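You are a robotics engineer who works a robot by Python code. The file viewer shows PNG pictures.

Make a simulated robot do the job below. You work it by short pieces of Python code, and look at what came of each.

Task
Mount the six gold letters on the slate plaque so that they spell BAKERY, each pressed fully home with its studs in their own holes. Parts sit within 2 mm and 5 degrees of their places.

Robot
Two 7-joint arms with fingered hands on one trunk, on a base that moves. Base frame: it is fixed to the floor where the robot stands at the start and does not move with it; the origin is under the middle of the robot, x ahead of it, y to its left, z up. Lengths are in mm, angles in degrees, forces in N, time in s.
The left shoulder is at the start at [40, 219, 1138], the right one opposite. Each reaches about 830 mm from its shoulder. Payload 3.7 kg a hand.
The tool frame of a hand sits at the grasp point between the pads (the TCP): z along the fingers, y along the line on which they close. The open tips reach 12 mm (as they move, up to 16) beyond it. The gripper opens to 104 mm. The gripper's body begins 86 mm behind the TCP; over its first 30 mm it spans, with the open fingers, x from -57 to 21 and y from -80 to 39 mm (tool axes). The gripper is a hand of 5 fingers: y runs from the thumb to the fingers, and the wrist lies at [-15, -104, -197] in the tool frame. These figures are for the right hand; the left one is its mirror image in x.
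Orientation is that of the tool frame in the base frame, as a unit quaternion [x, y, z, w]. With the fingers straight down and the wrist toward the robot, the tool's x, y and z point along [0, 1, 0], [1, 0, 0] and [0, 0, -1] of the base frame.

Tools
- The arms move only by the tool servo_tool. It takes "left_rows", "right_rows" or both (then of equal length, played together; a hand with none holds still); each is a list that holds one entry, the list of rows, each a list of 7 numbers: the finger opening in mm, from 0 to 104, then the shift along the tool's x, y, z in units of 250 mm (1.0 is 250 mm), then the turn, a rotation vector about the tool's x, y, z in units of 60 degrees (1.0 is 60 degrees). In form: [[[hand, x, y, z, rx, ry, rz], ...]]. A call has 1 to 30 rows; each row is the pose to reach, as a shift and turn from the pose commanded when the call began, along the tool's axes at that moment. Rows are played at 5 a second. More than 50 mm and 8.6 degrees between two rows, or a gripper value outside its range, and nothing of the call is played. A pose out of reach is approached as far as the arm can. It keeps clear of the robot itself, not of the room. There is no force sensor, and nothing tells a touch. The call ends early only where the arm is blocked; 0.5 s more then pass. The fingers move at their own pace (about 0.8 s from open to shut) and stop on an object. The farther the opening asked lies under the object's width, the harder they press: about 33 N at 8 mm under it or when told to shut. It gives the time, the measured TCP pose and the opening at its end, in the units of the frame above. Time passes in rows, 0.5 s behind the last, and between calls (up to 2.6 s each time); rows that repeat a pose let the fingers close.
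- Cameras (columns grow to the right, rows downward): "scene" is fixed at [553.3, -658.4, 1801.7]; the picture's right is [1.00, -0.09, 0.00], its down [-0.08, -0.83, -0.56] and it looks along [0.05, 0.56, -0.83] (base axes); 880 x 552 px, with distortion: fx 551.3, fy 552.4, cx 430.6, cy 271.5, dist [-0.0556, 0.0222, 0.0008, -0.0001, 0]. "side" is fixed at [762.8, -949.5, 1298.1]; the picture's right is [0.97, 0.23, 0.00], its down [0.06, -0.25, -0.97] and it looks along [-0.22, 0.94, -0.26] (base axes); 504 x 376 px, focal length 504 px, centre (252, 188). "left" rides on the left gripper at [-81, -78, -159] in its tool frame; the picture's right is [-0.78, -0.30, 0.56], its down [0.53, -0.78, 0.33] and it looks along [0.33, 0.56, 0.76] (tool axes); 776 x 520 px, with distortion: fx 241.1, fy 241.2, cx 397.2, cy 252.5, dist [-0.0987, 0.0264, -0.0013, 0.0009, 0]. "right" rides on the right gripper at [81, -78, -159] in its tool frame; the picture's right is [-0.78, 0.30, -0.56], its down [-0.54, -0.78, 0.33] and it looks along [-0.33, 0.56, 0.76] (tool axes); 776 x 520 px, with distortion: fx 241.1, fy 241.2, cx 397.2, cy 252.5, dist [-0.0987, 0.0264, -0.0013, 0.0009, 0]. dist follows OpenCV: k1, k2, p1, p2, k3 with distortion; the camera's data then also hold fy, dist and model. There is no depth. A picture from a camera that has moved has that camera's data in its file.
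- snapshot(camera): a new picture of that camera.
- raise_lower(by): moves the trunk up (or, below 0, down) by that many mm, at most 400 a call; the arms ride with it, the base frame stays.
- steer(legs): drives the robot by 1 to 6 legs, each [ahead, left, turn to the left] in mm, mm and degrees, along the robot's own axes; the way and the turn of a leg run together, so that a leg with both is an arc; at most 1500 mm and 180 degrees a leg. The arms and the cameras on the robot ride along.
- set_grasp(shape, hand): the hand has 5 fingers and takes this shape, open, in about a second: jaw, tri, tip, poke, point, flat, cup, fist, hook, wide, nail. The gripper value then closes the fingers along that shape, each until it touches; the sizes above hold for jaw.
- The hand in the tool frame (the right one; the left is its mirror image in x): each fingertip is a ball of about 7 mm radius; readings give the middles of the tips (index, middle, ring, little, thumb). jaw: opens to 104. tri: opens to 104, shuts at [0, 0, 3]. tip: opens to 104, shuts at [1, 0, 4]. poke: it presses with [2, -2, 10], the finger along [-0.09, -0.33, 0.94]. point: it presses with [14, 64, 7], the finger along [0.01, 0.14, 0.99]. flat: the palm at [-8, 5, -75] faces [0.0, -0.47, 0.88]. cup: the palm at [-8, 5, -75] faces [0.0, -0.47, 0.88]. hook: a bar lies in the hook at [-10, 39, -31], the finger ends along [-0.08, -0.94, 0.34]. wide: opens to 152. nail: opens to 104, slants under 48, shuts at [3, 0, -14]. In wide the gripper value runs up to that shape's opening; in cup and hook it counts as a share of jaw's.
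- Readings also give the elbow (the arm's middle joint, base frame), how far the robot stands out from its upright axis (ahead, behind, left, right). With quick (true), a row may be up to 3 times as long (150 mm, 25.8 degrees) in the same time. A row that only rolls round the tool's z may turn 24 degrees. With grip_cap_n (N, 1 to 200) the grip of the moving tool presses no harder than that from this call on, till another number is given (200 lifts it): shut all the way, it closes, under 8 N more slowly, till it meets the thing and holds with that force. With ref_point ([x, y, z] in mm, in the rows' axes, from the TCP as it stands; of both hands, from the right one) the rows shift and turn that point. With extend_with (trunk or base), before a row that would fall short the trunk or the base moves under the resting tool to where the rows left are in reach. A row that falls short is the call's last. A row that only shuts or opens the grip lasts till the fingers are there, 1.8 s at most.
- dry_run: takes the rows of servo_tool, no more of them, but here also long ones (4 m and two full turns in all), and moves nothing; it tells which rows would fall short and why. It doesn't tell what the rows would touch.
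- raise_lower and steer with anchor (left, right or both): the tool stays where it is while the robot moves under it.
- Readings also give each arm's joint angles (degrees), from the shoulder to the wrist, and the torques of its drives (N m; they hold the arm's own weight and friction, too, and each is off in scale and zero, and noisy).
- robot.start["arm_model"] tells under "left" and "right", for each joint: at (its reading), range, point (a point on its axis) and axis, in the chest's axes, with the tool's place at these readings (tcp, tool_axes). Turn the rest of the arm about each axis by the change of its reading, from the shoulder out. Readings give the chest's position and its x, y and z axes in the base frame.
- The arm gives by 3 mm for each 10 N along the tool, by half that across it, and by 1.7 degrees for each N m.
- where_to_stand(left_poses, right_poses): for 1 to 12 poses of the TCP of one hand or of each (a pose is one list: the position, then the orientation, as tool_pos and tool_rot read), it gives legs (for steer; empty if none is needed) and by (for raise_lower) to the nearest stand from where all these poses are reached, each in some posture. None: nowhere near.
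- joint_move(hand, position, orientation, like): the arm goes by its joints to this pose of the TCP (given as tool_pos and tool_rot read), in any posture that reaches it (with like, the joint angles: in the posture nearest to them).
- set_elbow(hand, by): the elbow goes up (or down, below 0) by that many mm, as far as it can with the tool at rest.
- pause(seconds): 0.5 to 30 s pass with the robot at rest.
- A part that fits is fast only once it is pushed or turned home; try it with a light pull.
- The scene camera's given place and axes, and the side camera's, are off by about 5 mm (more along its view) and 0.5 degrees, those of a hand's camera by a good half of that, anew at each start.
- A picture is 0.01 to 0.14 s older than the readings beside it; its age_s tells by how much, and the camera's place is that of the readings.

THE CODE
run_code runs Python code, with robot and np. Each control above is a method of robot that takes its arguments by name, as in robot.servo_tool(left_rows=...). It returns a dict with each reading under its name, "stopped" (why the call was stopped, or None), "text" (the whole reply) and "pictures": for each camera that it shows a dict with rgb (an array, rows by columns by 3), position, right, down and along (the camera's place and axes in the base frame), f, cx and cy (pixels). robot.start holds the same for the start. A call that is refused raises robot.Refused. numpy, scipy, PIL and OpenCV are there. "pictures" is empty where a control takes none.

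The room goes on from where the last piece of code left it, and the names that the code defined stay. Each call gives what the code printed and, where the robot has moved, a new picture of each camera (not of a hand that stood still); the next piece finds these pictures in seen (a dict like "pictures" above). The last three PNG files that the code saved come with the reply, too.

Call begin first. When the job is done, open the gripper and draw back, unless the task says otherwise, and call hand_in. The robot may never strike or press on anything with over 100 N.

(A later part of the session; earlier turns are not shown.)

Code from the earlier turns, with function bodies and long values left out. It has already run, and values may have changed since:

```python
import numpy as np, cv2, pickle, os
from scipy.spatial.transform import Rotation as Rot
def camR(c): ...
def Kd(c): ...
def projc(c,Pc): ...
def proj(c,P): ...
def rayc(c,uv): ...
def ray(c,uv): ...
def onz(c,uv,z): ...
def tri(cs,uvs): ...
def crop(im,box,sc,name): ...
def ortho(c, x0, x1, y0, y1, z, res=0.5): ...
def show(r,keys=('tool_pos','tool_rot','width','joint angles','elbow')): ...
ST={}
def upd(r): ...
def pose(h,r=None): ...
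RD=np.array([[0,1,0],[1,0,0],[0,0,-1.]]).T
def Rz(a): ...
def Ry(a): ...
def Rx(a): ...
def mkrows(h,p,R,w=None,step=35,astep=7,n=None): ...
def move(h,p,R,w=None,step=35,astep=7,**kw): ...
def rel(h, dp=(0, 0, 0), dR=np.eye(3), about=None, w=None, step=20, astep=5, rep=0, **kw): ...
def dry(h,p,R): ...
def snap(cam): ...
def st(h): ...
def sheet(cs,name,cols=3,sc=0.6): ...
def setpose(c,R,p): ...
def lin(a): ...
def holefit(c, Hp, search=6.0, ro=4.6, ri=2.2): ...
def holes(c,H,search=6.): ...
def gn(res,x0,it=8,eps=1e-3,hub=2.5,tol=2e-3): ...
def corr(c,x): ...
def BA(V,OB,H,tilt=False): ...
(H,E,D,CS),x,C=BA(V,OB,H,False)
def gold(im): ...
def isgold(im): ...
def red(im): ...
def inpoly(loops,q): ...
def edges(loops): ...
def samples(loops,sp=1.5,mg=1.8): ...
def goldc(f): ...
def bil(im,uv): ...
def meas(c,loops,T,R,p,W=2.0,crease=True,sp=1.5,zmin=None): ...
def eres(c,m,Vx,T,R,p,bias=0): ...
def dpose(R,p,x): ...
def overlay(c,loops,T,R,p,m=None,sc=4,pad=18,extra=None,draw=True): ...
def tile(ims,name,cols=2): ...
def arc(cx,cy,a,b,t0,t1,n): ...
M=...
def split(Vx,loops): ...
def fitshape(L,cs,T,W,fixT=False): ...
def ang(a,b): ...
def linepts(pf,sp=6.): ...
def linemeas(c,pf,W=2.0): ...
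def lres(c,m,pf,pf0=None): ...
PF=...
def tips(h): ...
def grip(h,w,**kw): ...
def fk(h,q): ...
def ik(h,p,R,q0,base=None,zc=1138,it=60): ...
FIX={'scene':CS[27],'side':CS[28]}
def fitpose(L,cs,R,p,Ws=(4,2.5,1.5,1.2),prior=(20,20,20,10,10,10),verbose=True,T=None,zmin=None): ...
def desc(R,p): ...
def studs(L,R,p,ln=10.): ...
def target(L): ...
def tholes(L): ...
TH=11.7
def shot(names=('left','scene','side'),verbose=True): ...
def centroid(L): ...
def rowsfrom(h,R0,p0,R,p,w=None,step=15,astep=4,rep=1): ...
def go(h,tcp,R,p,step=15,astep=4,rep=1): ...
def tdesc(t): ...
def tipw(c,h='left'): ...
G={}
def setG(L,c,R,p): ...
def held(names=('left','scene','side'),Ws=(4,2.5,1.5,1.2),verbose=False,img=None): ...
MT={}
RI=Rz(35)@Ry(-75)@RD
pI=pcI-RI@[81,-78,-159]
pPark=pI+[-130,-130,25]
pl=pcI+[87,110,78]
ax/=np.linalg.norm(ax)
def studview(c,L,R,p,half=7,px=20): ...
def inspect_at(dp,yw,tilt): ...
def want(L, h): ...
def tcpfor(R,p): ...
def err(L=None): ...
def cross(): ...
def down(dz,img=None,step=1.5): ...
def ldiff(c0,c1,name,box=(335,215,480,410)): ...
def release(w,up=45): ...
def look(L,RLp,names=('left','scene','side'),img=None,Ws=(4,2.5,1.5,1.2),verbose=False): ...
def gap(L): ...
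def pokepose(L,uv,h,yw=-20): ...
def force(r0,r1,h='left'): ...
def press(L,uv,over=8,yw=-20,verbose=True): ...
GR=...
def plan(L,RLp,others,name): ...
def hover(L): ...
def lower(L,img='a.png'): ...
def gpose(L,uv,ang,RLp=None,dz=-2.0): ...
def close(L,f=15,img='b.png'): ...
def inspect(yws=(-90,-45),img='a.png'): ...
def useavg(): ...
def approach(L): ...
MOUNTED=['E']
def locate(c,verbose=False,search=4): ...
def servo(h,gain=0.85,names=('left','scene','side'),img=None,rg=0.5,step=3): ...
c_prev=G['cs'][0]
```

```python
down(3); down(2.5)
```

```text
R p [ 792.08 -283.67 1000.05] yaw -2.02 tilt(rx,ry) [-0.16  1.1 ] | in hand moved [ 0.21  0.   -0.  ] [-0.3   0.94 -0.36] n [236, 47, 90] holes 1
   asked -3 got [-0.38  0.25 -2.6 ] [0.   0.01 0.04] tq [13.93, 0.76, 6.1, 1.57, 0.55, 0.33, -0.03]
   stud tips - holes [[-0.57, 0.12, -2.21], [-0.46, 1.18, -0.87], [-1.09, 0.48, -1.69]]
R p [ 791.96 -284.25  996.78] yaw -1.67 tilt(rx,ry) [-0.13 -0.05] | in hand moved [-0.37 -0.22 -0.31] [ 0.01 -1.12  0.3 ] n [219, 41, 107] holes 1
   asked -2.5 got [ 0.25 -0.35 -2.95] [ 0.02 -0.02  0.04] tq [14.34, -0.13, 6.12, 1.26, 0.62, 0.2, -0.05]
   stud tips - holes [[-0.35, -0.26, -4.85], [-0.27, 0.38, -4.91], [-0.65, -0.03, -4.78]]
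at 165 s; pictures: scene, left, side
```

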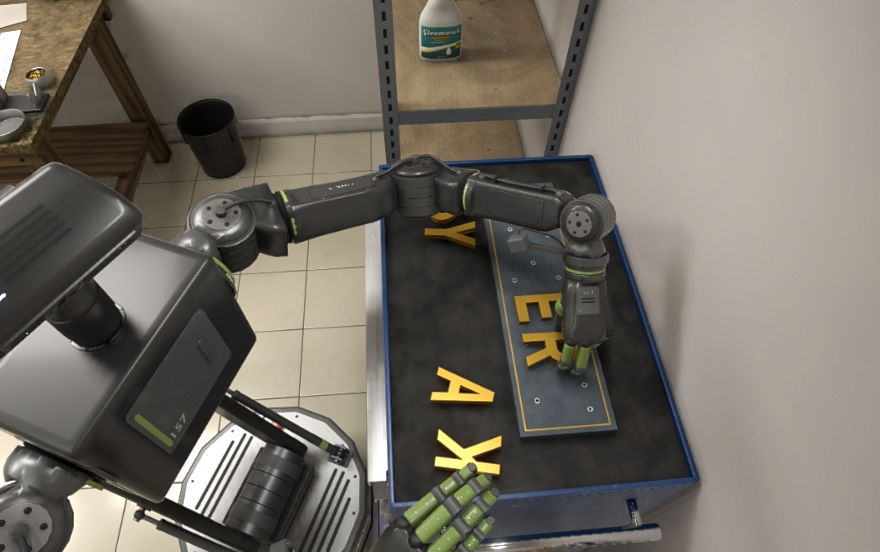

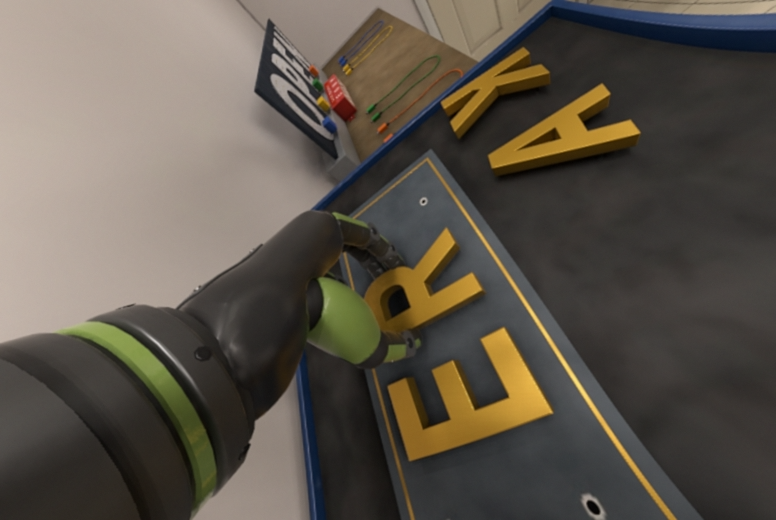

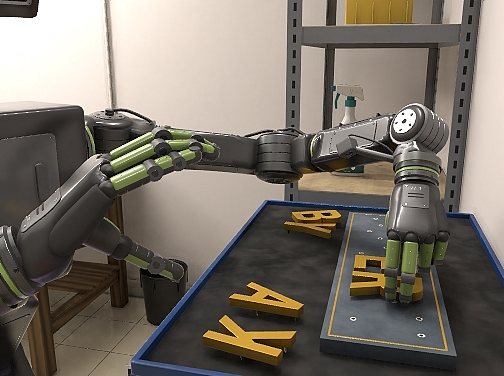

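```python
down(2); release(64); look('R',(G['W'][0],target('R')[1]+[0,0,1]),img='a.png'); gap('R')
```

```text
R p [ 792.3  -284.32  995.64] yaw -1.74 tilt(rx,ry) [0.02 0.34] | in hand moved [0.04 0.02 0.05] [ 0.13  0.38 -0.02] n [221, 41, 104] holes 1
   asked -2 got [ 0.3  -0.09 -1.19] [ 0.02  0.01 -0.04] tq [13.92, 0.58, 6.39, 1.67, 0.67, 0.36, 0.0]
   stud tips - holes [[-0.14, -0.3, -6.14], [-0.05, 0.42, -5.73], [-0.48, -0.04, -6.03]]
width 64.9
R p [ 792.55 -284.55  991.8 ] yaw -1.44 tilt(rx,ry) [ 0.48 -0.27] [184, 51, 145]
   stud roots - holes [[0.19, -0.29, 0.49], [0.27, 0.07, 0.18], [0.06, -0.14, 0.06]]
at 169 s; pictures: scene, left, side, a.png
```

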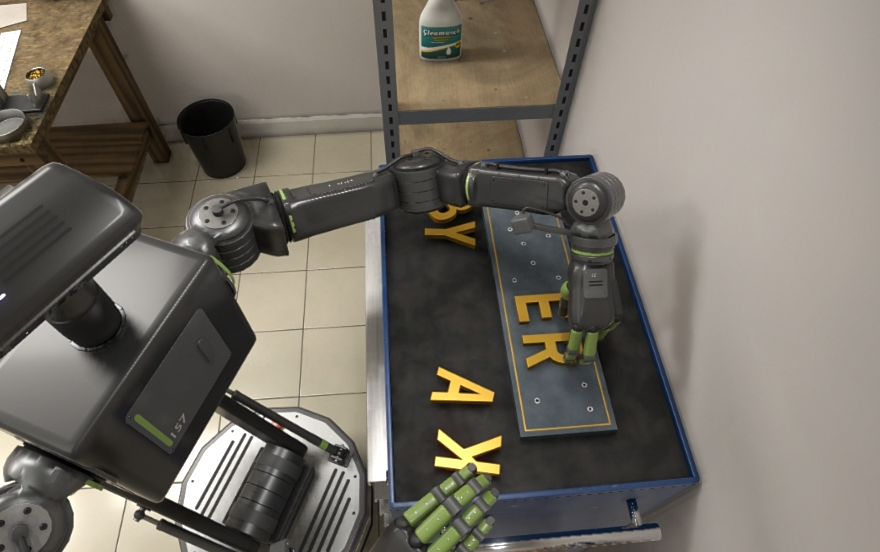

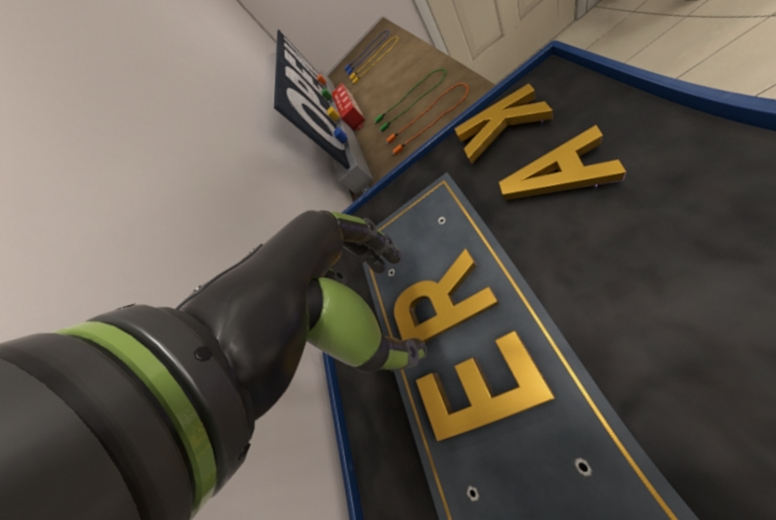

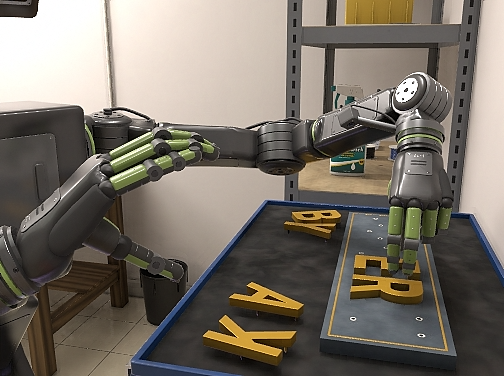

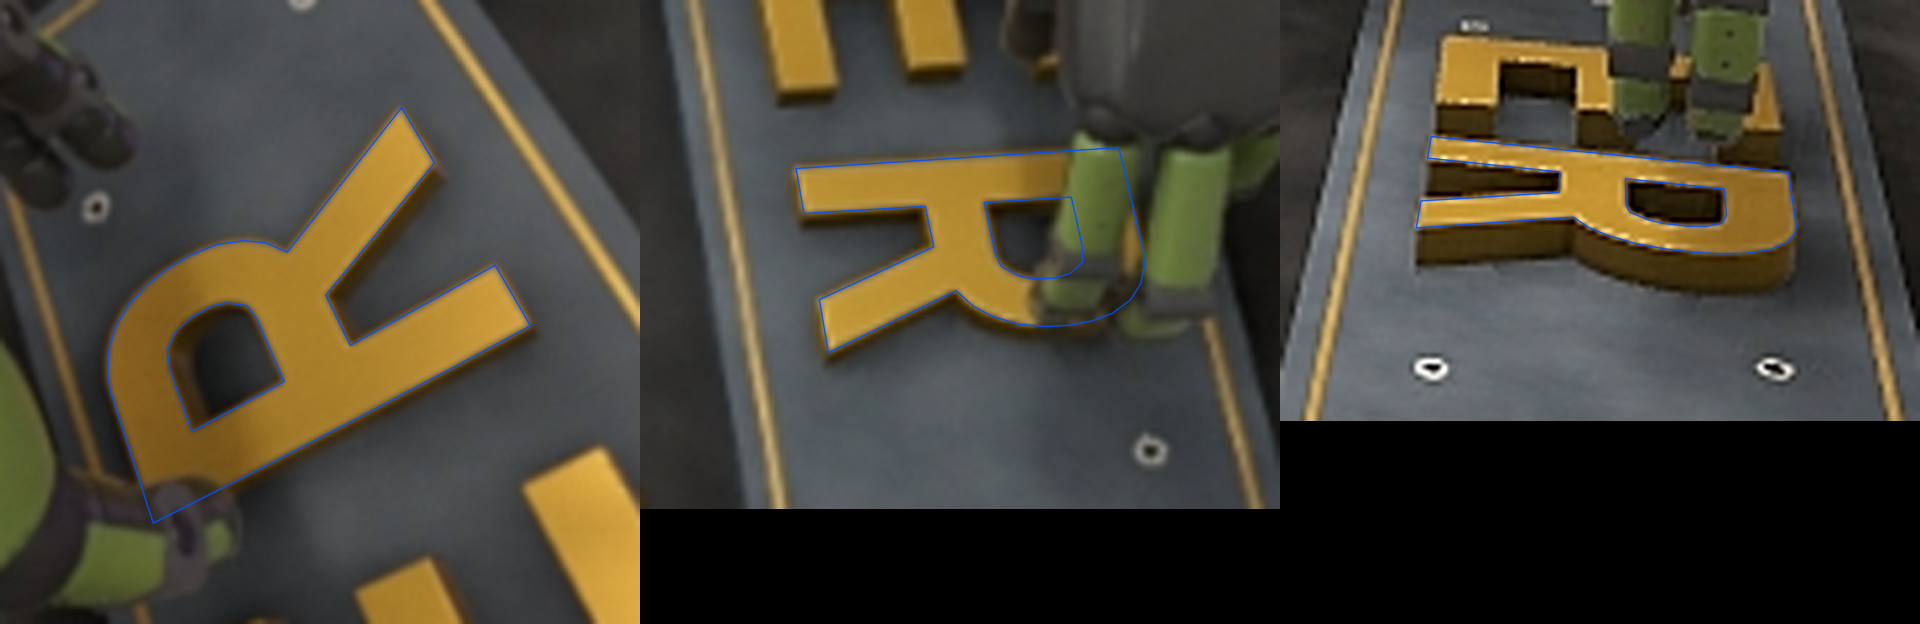

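```python
MOUNTED.append('R')
GR['B']=((-2.5,3),-90,54,66)
rel('left',[0,0,25]); hover('B')
```

```text
B p [663.11  48.16 981.61] yaw 22.95 tilt(rx,ry) [-0.04 -0.61] [154, 94, 81]
B p [662.95  48.36 981.88] yaw 23.28 tilt(rx,ry) [ 0.33 -0.66] [203, 64, 53]
tcp [664.73  49.63 998.22] yaw -67.17 tilt [ 0.07 -0.26] [664.9   51.63 979.61]
left p [665.4  48.7 998.7] rv [  0.17  -0.17 -67.16] w 67.2 q [66.8, 110.2, -65.7, 95.4, 129.3, -71.0, -60.1] elb [345.8, 190.2, 1185.8]
[[ 39.17  -5.8   11.53]
 [ 39.2   11.2   12.39]
 [-41.57   2.14  13.26]]
at 175 s; pictures: scene, left, side
```

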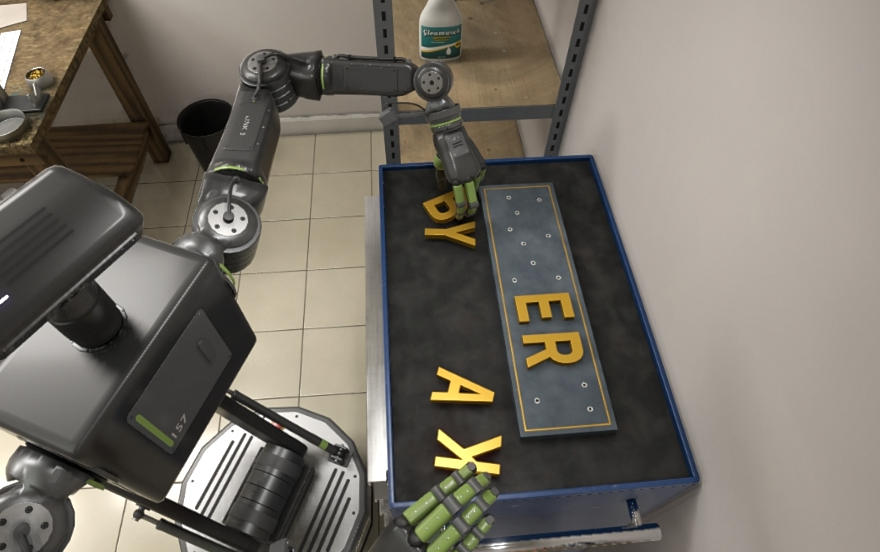

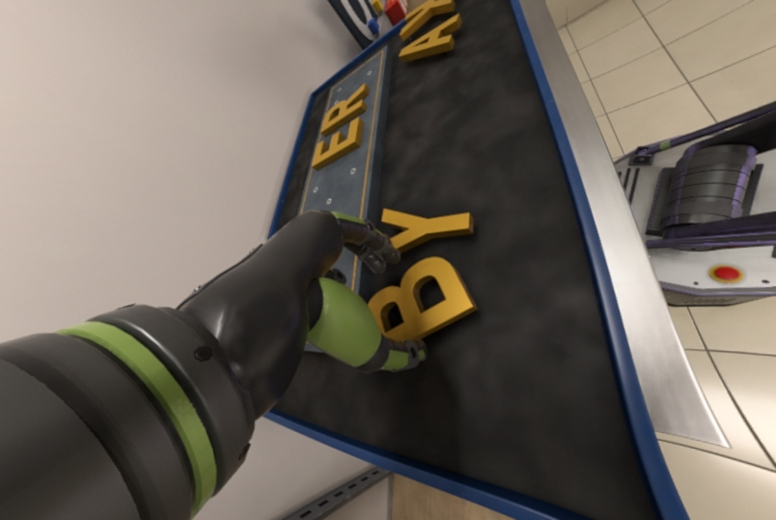

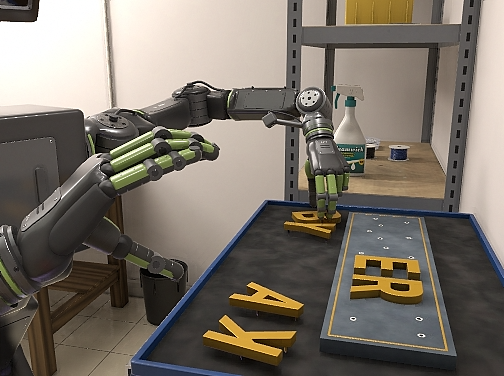

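```python
lower('B'); close('B')
rel('left',[0,0,40],step=6,rep=1); held(img='a.png')
```

```text
B p [663.2   47.9  981.53] yaw 23.12 tilt(rx,ry) [ 0.29 -0.42] [200, 69, 56]
tcp [664.97  51.1  979.88] yaw -66.68 tilt [ 0.04 -0.23] [664.72  51.85 979.88]
[[ 37.49  -4.82  -6.43]
 [ 37.33  12.19  -5.51]
 [-43.34   2.21  -4.79]]
width 46.8
B p [663.11  48.24 982.12] yaw 23.50 tilt(rx,ry) [ 0.66 -1.51] [172, 60, 48]
[[ 28.75  -6.49  -5.79]
 [ 26.31  11.83  -5.45]
 [-35.52   1.93  -5.64]]
B p [ 662.87   49.37 1021.95] yaw 23.35 tilt(rx,ry) [ 1.32 -0.85] | in hand moved [-0.07 -0.   -0.59] [ 0.68  0.34 -0.16] n [169, 59, 59] holes 6
at 181 s; pictures: scene, left, side, b.png, a.png
```

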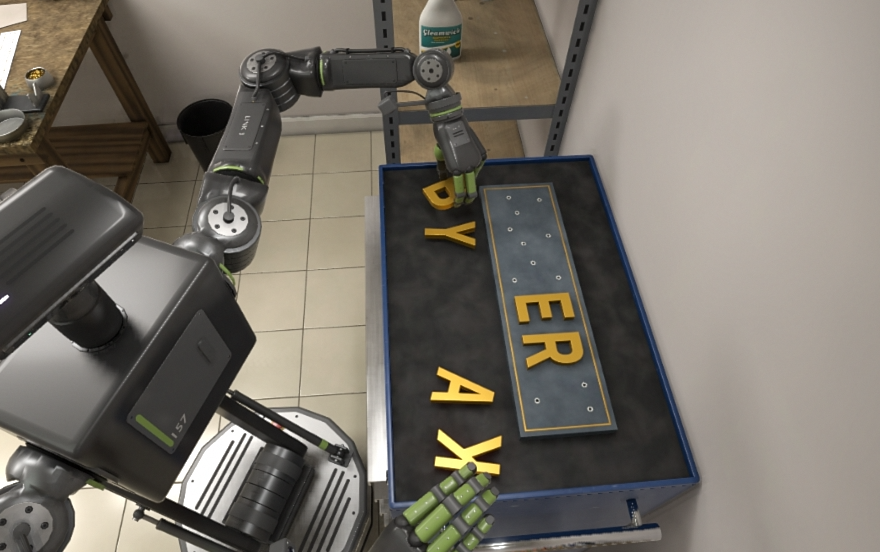

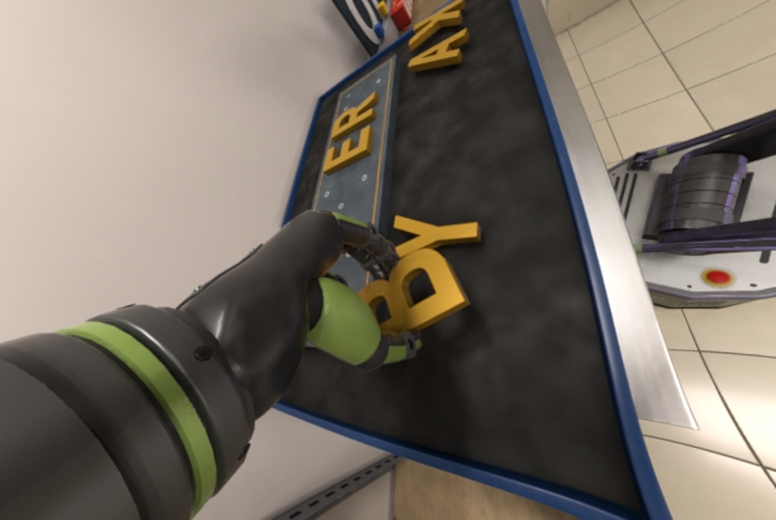

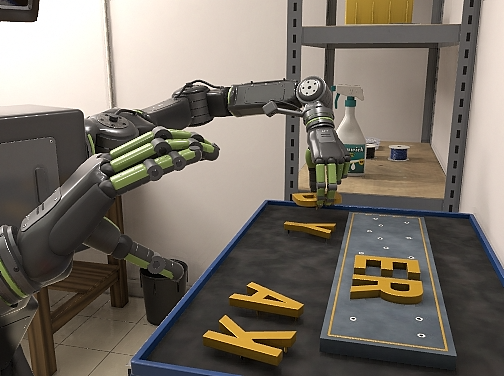

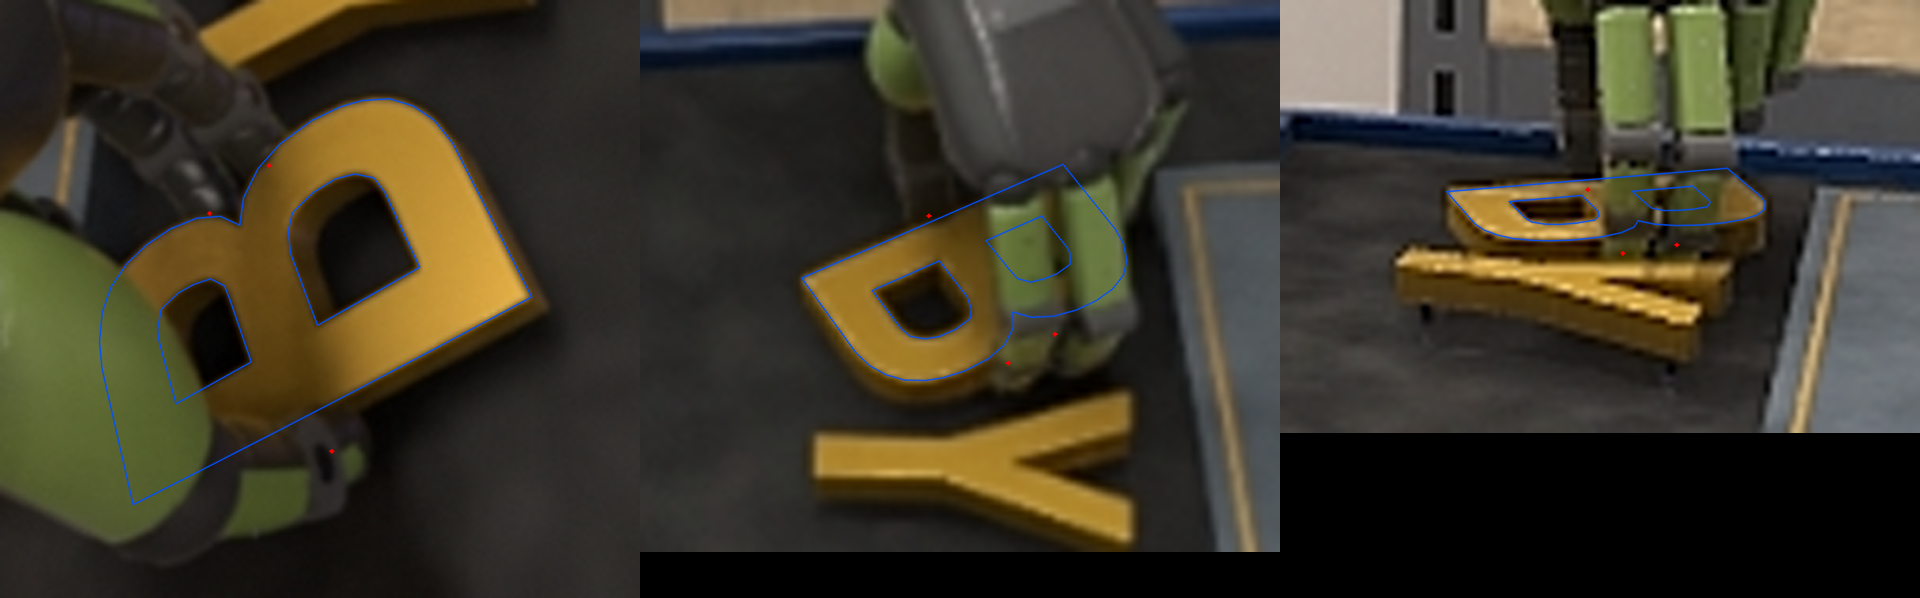

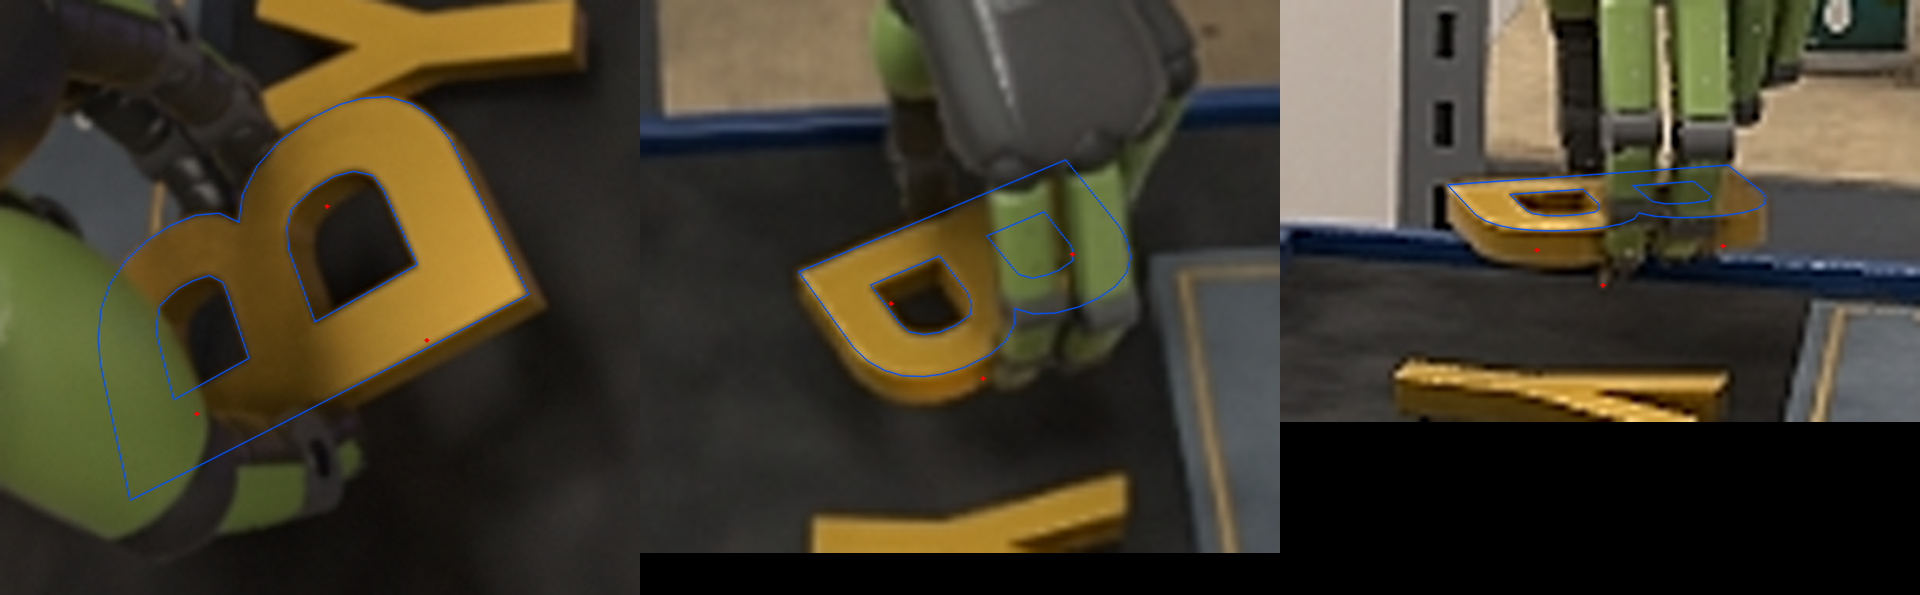

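```python
inspect(); Rt,pt=tcpfor(*want('B',60)); print(dry('left',pt,Rt)); print(ik('left',pt,Rt,ST['r']['left_joint angles']))
```

```text
OFF right 4.3942303537066625 0.20500213942679707 rn about the tool's z of: [30.0, -90.0]
trunk travel left (down, up): [-379.0, 93.0]
robot x, y, heading: [164.2, -298.0, -25.0]
stands out: [597.0, 357.0, 554.0, 342.0]
chest position: [164.3, -299.6, 1139.8]
chest axes: [[0.9056, -0.4241, -0.0023], [0.4241, 0.9056, -0.0013], [0.0026, 0.0002, 1.0]]
B p [ 638.6  -299.18 1166.2 ] yaw -0.89 tilt(rx,ry) [-15.12  11.76] | in hand moved [-0.06 -0.11 -0.17] [-0.51  1.09  0.61] n [139, 113, 78, 20] holes 1
B p [ 636.91 -301.59 1166.83] yaw 44.30 tilt(rx,ry) [-15.05  11.74] | in hand moved [0.05 0.24 0.93] [-0.27 -0.16 -0.83] n [132, 115, 121, 34] holes 4
OFF right 4.45329520549607 0.3615631417538958 n about the tool's z of: [60.0, -80.0]
trunk travel left (down, up): [-378.0, 94.0]
robot x, y, heading: [164.2, -298.0, -25.0]
stands out: [538.0, 358.0, 566.0, 518.0]
chest position: [163.2, -300.9, 1141.0]
chest axes: [[0.9056, -0.4241, -0.0018], [0.4241, 0.9056, -0.0005], [0.0018, -0.0003, 1.0]]
every row is in reach
left fingertips at the last pose, as now bent (base frame): [[793.0, 8.0, 1055.0], [811.0, 11.0, 1055.0], [828.0, 44.0, 1124.0], [840.0, 44.0, 1129.0], [803.0, 72.0, 1056.0]]
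(array([ 102.4 ,   63.98,  -77.77,   30.46,  111.1 , -110.35,  -88.78]), np.float64(3.218688008503854e-13), np.float64(1.102346929334002e-14), array([ 546.02,   71.84, 1179.39]))
at 195 s; pictures: scene, left, side, a.png
```

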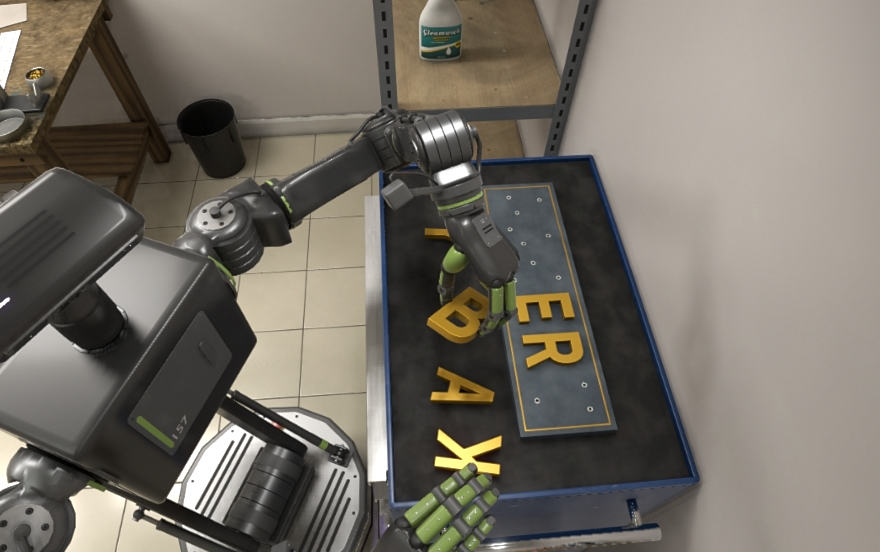

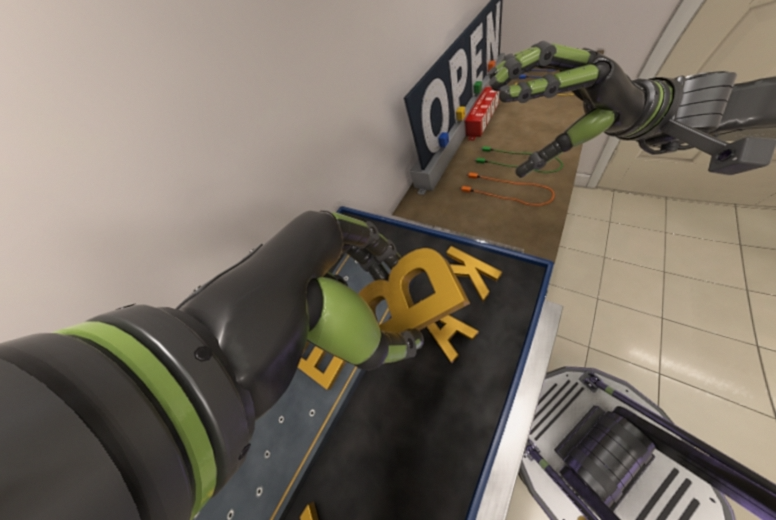

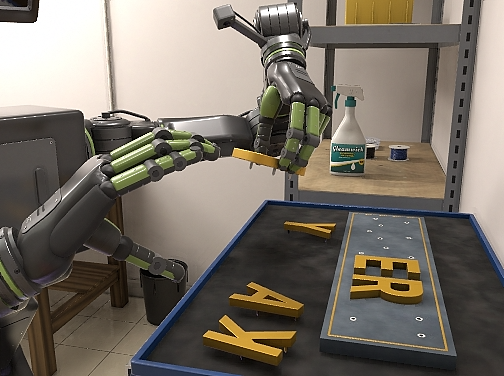

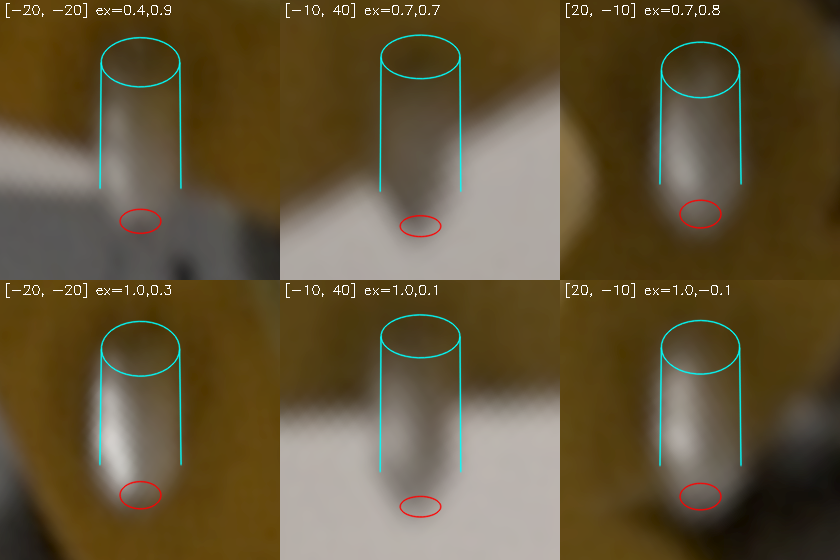

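```python
move('left',[640,-280,1090],Rz(-70)@RD,step=20,astep=5)
def shift(dx,dy):
    b=ST['r']['robot x, y, heading']; d=Rz(b[2]).T@[dx,dy,0]; r=upd(robot.steer(legs=[[float(d[0]),float(d[1]),0]])); print(r['stopped'],r['robot x, y, heading'])
shift(0,110)
def approach(L):
    Rt,pt=tcpfor(*want(L,50)); t=dry('left',pt,Rt); assert t.startswith('every'),t
    move('left',pt,Rt,step=20,astep=5); upd(robot.pause(seconds=0.5)); held(verbose=True); st('left')
    servo(25,1,rg=0.8,step=8); servo(14,1,step=4)
    for h in (8,4,2.5): e=servo(h)
    for k in range(4):
        if np.abs(e[:,:2]).max()<0.6 and np.ptp(e[:,2])<0.9: break
        e=servo(2.5,rg=0.35)
    cross(); tile([overlay(c,M[L],TH,*G['W'],None,sc=None,pad=25,extra=[(studs(L,*G['W']),(255,0,0))]) for c in G['cs']],'a.png',3)
approach('B')
```

```text
None [158.6, -193.3, -25.1]
 loc left holes 9 lines 43 letters [('E', 84), ('R', 108)] dx [ 1.64 -0.26  0.48  0.   -0.    0.02  0.22] sd [0.09 0.09 0.19]
 fit B [('left', 148, 0.2, [-0.01, 0.0, -0.13]), ('scene', 71, 0.19, [-0.17, -0.01, 0.16]), ('side', 66, 0.24, [0.01, -0.02, 0.06])] sd [0.06 0.05 0.07 0.13 0.11 0.08]
B p [ 801.7    35.17 1050.08] yaw -1.62 tilt(rx,ry) [0.   0.19] | in hand moved [ 0.43 -0.19 -0.36] [ 0.1   0.06 -0.28] n [148, 71, 66] holes 9
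left p [ 802.2   35.9 1048. ] rv [ -0.72   0.18 -91.26] w 45.2 q [78.8, 62.4, -44.4, 55.5, 101.8, -105.1, -67.1] elb [550.3, 170.4, 1131.0]
B p [ 798.45   35.94 1025.84] yaw -0.61 tilt(rx,ry) [0.18 0.33] | in hand moved [-0.34 -0.13 -0.44] [0.14 0.32 0.65] n [164, 82, 62] holes 8
   stud tips - holes [[-1.05, -0.01, 24.41], [-1.07, 0.47, 24.03], [-0.86, 0.18, 24.23]]
B p [ 799.11   36.38 1016.03] yaw -0.50 tilt(rx,ry) [0.23 0.14] | in hand moved [ 0.11 -0.08 -0.13] [ 0.04 -0.18  0.07] n [164, 68, 64] holes 8
   stud tips - holes [[-0.35, 0.41, 14.55], [-0.35, 1.0, 14.36], [-0.09, 0.61, 14.37]]
B p [ 799.66   35.86 1009.46] yaw -1.19 tilt(rx,ry) [ 0.31 -0.16] | in hand moved [-0.1   0.15  0.37] [ 0.2   0.15 -0.15] n [176, 74, 79] holes 8
   stud tips - holes [[0.55, 0.16, 7.91], [0.42, 0.03, 8.01], [0.33, 0.25, 7.71]]
B p [ 799.63   36.57 1005.97] yaw -1.21 tilt(rx,ry) [ 0.18 -0.01] | in hand moved [ 0.01 -0.    0.01] [-0.16  0.13 -0.03] n [182, 75, 71] holes 8
   stud tips - holes [[0.47, 0.83, 4.42], [0.34, 0.68, 4.4], [0.24, 0.92, 4.29]]
B p [ 798.72   35.94 1003.65] yaw -1.12 tilt(rx,ry) [-0.46 -0.14] | in hand moved [ 0.06 -0.07 -0.17] [-0.15 -0.25  0.1 ] n [170, 72, 67] holes 8
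   stud tips - holes [[-0.42, -0.08, 1.83], [-0.54, -0.13, 2.06], [-0.59, 0.03, 2.17]]
   x ['left'] p [ 798.57   36.22 1004.23] yaw -0.98 tilt(rx,ry) [-0.04 -0.4 ] [[-0.52, 0.32, 2.47], [-0.61, 0.41, 2.9], [-0.59, 0.44, 2.56]]
   x ['scene', 'side'] p [ 798.48   35.61 1003.51] yaw -1.22 tilt(rx,ry) [-0.71  0.27] [[-0.77, -0.47, 1.73], [-0.91, -0.63, 1.6], [-1.02, -0.38, 2.19]]
at 208 s; pictures: scene, right, left, side, a.png
```

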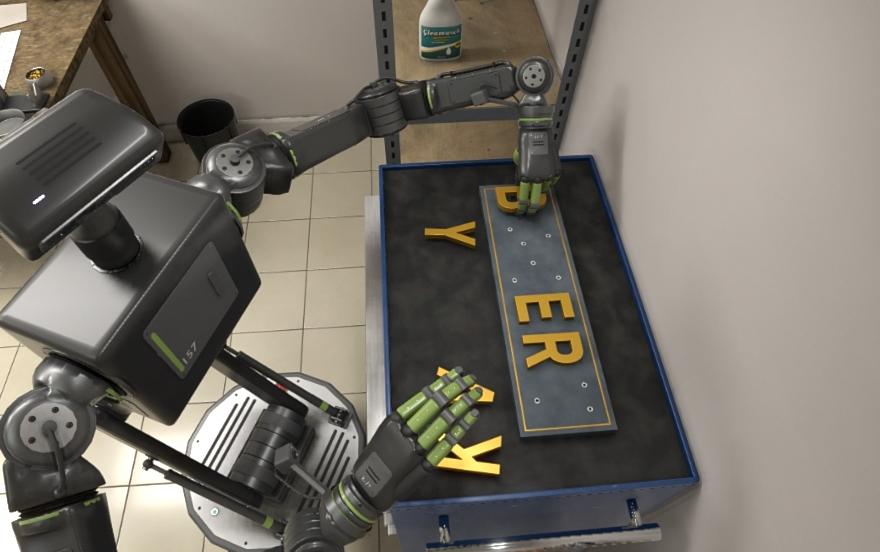

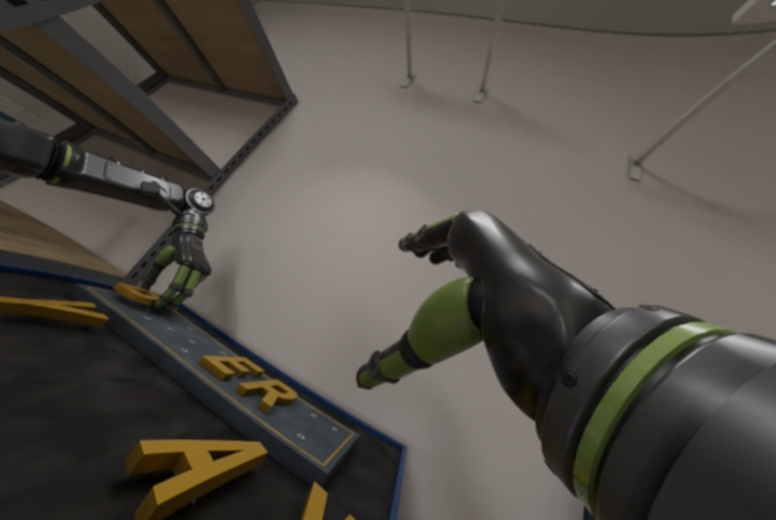

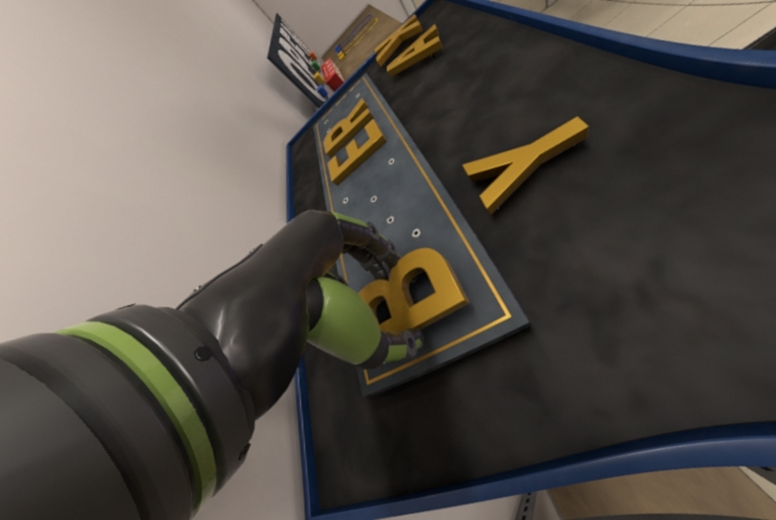

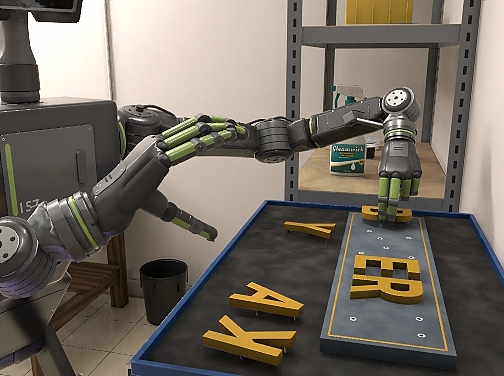

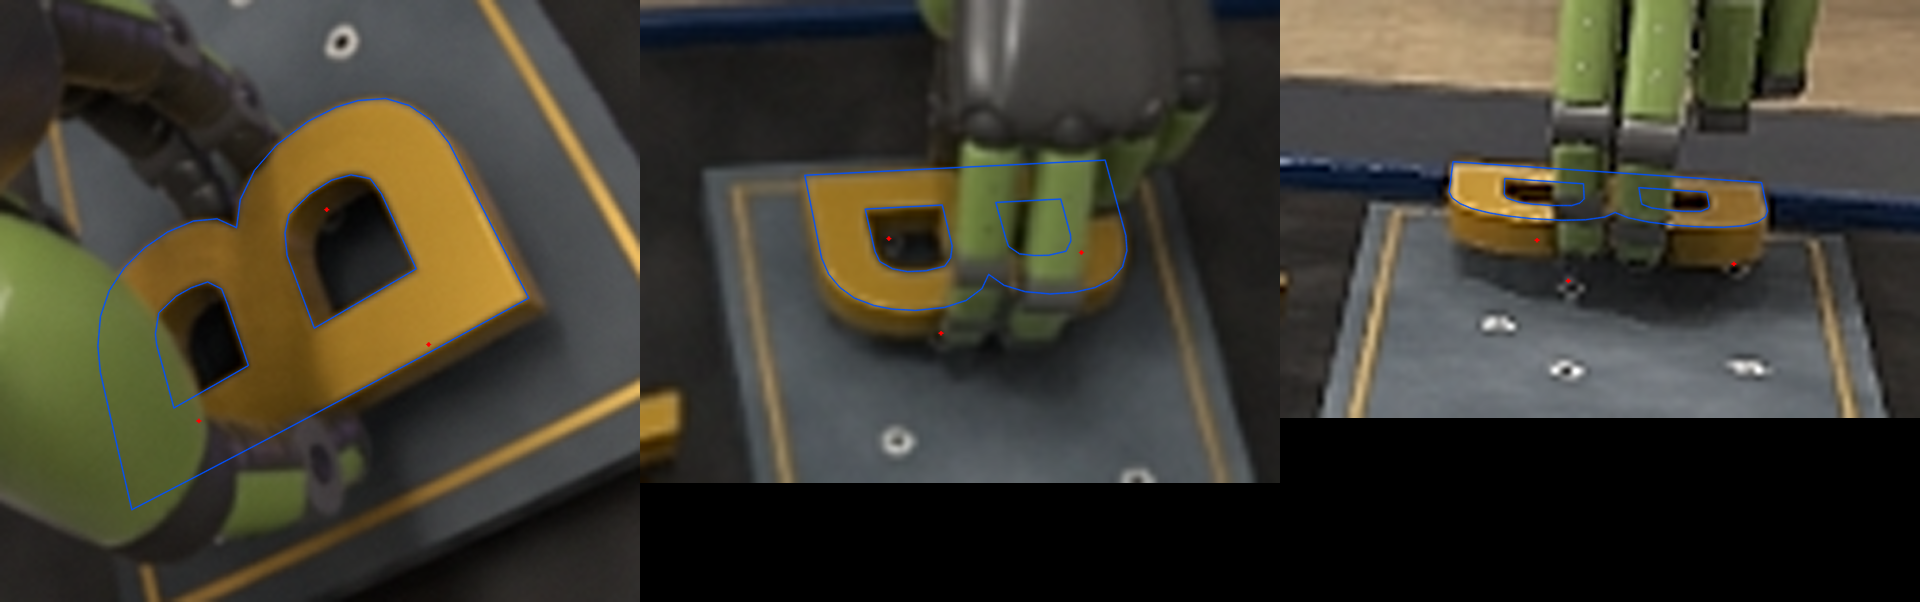

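```python
servo(-1.5,gain=0.6,rg=0.3,step=1.5); down(3)
```

```text
B p [ 797.92   35.43 1001.52] yaw -1.13 tilt(rx,ry) [-0.02 -0.1 ] | in hand moved [-0.07  0.12  0.24] [-0.01  0.04  0.02] n [188, 70, 78] holes 8
   stud tips - holes [[-1.23, -0.42, -0.14], [-1.35, -0.48, -0.02], [-1.4, -0.31, -0.11]]
B p [799.33  35.63 997.75] yaw -1.12 tilt(rx,ry) [-0.02 -0.16] | in hand moved [ 0.02 -0.01 -0.01] [ 0.02 -0.11  0.02] n [192, 60, 67] holes 8
   asked -3 got [ 1.39  0.21 -3.77] [-0.02  0.05 -0.01] tq [10.23, 3.38, 5.94, 1.97, 0.75, 0.11, 0.01]
   stud tips - holes [[0.19, -0.22, -3.93], [0.08, -0.27, -3.76], [0.02, -0.12, -3.89]]
at 210 s; pictures: scene, left, side
```

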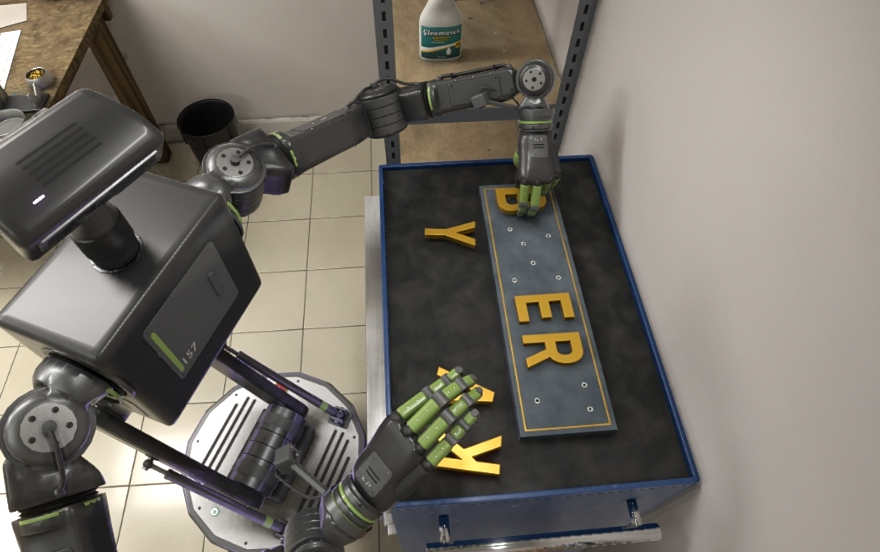

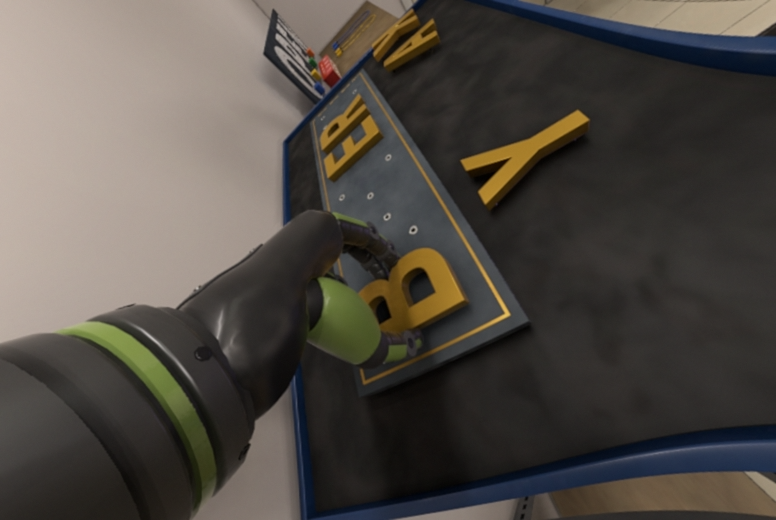

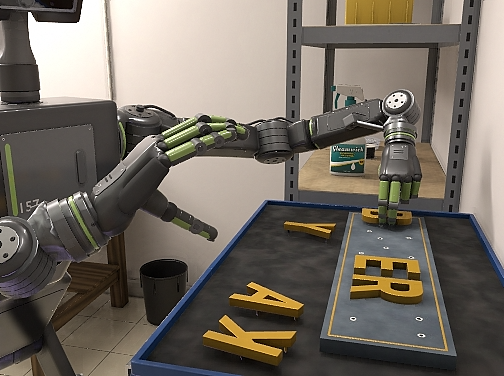

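```python
down(2.5); release(64); look('B',(G['W'][0],target('B')[1]+[0,0,1]),img='a.png'); gap('B')
```

```text
B p [798.65  35.34 995.9 ] yaw -1.04 tilt(rx,ry) [-0.04 -0.47] | in hand moved [ 0.01  0.   -0.05] [-0.04 -0.33  0.08] n [185, 61, 58] holes 8
   asked -2.5 got [-0.69 -0.29 -1.8 ] [ 0.02  0.02 -0.  ] tq [10.37, 4.05, 5.85, 1.74, 0.81, 0.14, 0.02]
   stud tips - holes [[-0.4, -0.55, -5.89], [-0.5, -0.52, -5.39], [-0.51, -0.43, -5.78]]
width 64.6
B p [799.02  35.68 991.89] yaw -0.90 tilt(rx,ry) [ 0.09 -0.61] [169, 90, 115]
   stud roots - holes [[-0.12, -0.23, 0.1], [-0.2, -0.05, 0.72], [-0.14, -0.09, 0.13]]
at 214 s; pictures: scene, left, side, a.png
```

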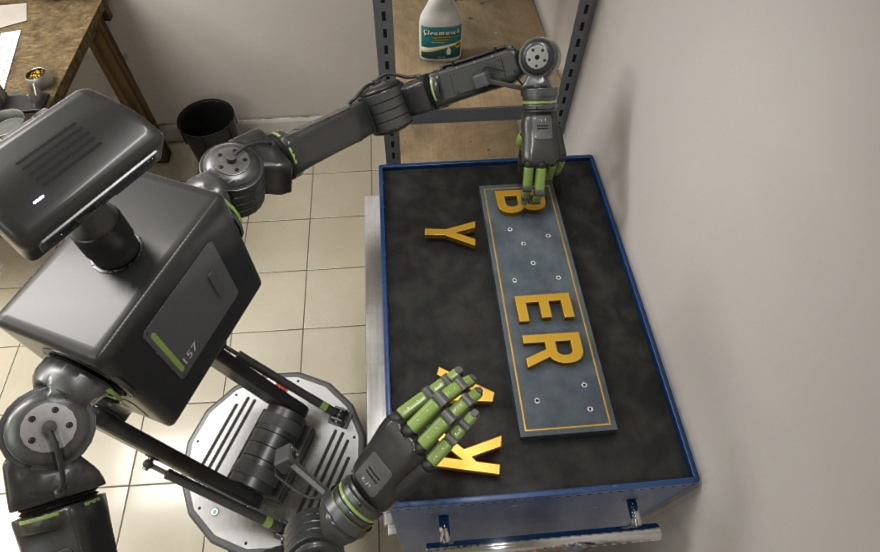

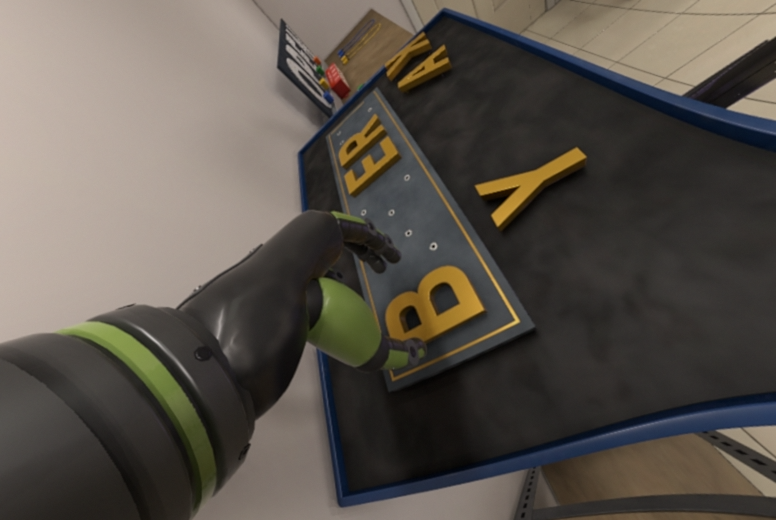

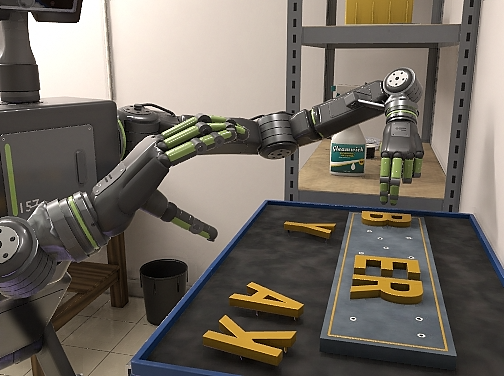

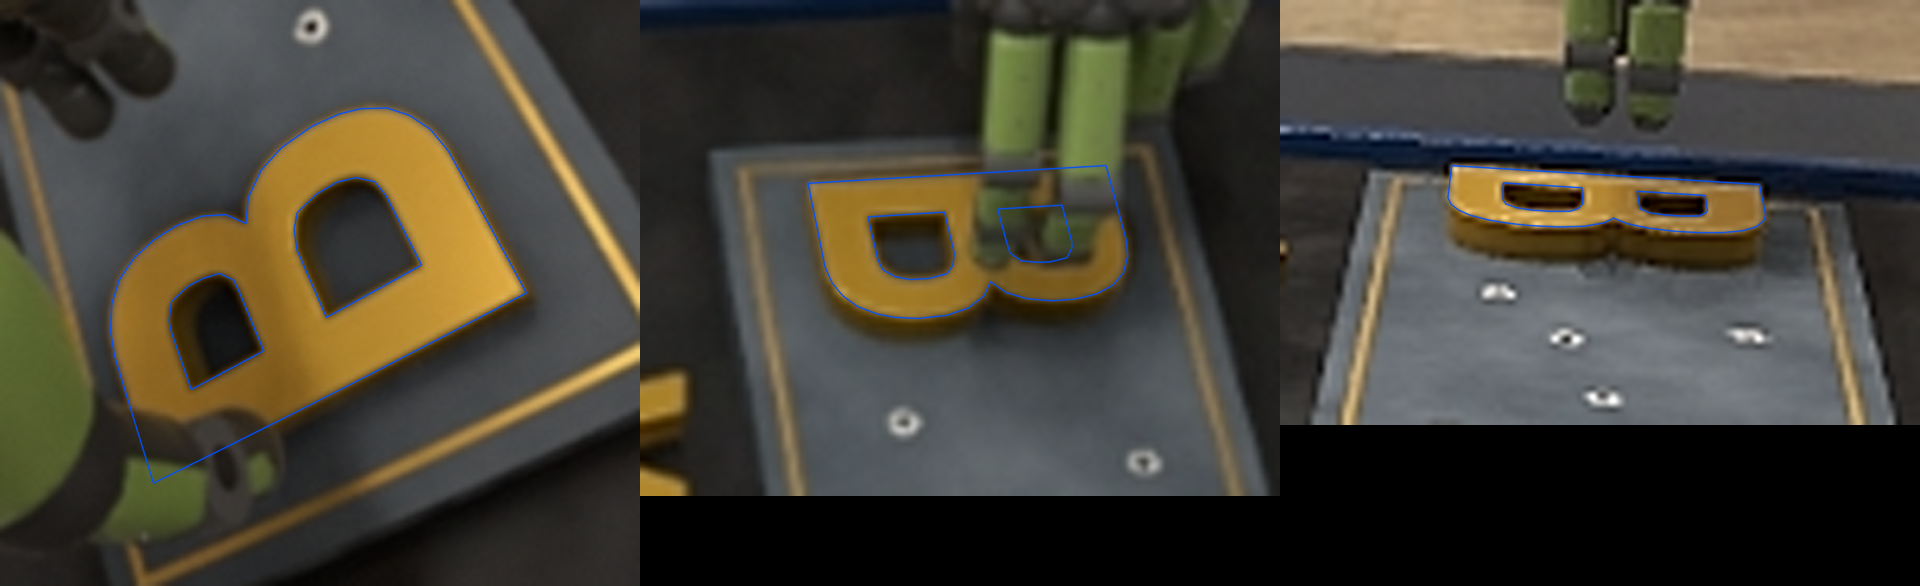

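```python
MOUNTED.append('B')
move('left',[680,30,1060],Rz(-90)@RD); shift(4,-108)
GR['Y']=((0.3,-15),-90,15,34)
hover('Y')
```

```text
None [165.5, -297.8, -25.1]
Y p [652.65 -21.46 981.51] yaw -7.73 tilt(rx,ry) [ 0.69 -0.4 ] [131, 135, 67]
Y p [653.14 -21.69 981.67] yaw -7.88 tilt(rx,ry) [ 0.84 -0.46] [87, 96, 62]
tcp [636.86 -20.51 998.2 ] yaw -97.96 tilt [0.2 0.1] [637.74 -19.74 979.51]
left p [634.  -21.1 998.2] rv [ -0.     0.37 -97.8 ] w 34.8 q [52.9, 104.3, -52.1, 100.9, 134.3, -80.1, -76.3] elb [390.1, 183.3, 1198.3]
[[ 24.73 -24.65  13.51]
 [ 24.36  -7.76  13.07]
 [-24.46 -15.78  13.02]]
at 221 s; pictures: scene, right, left, side
```

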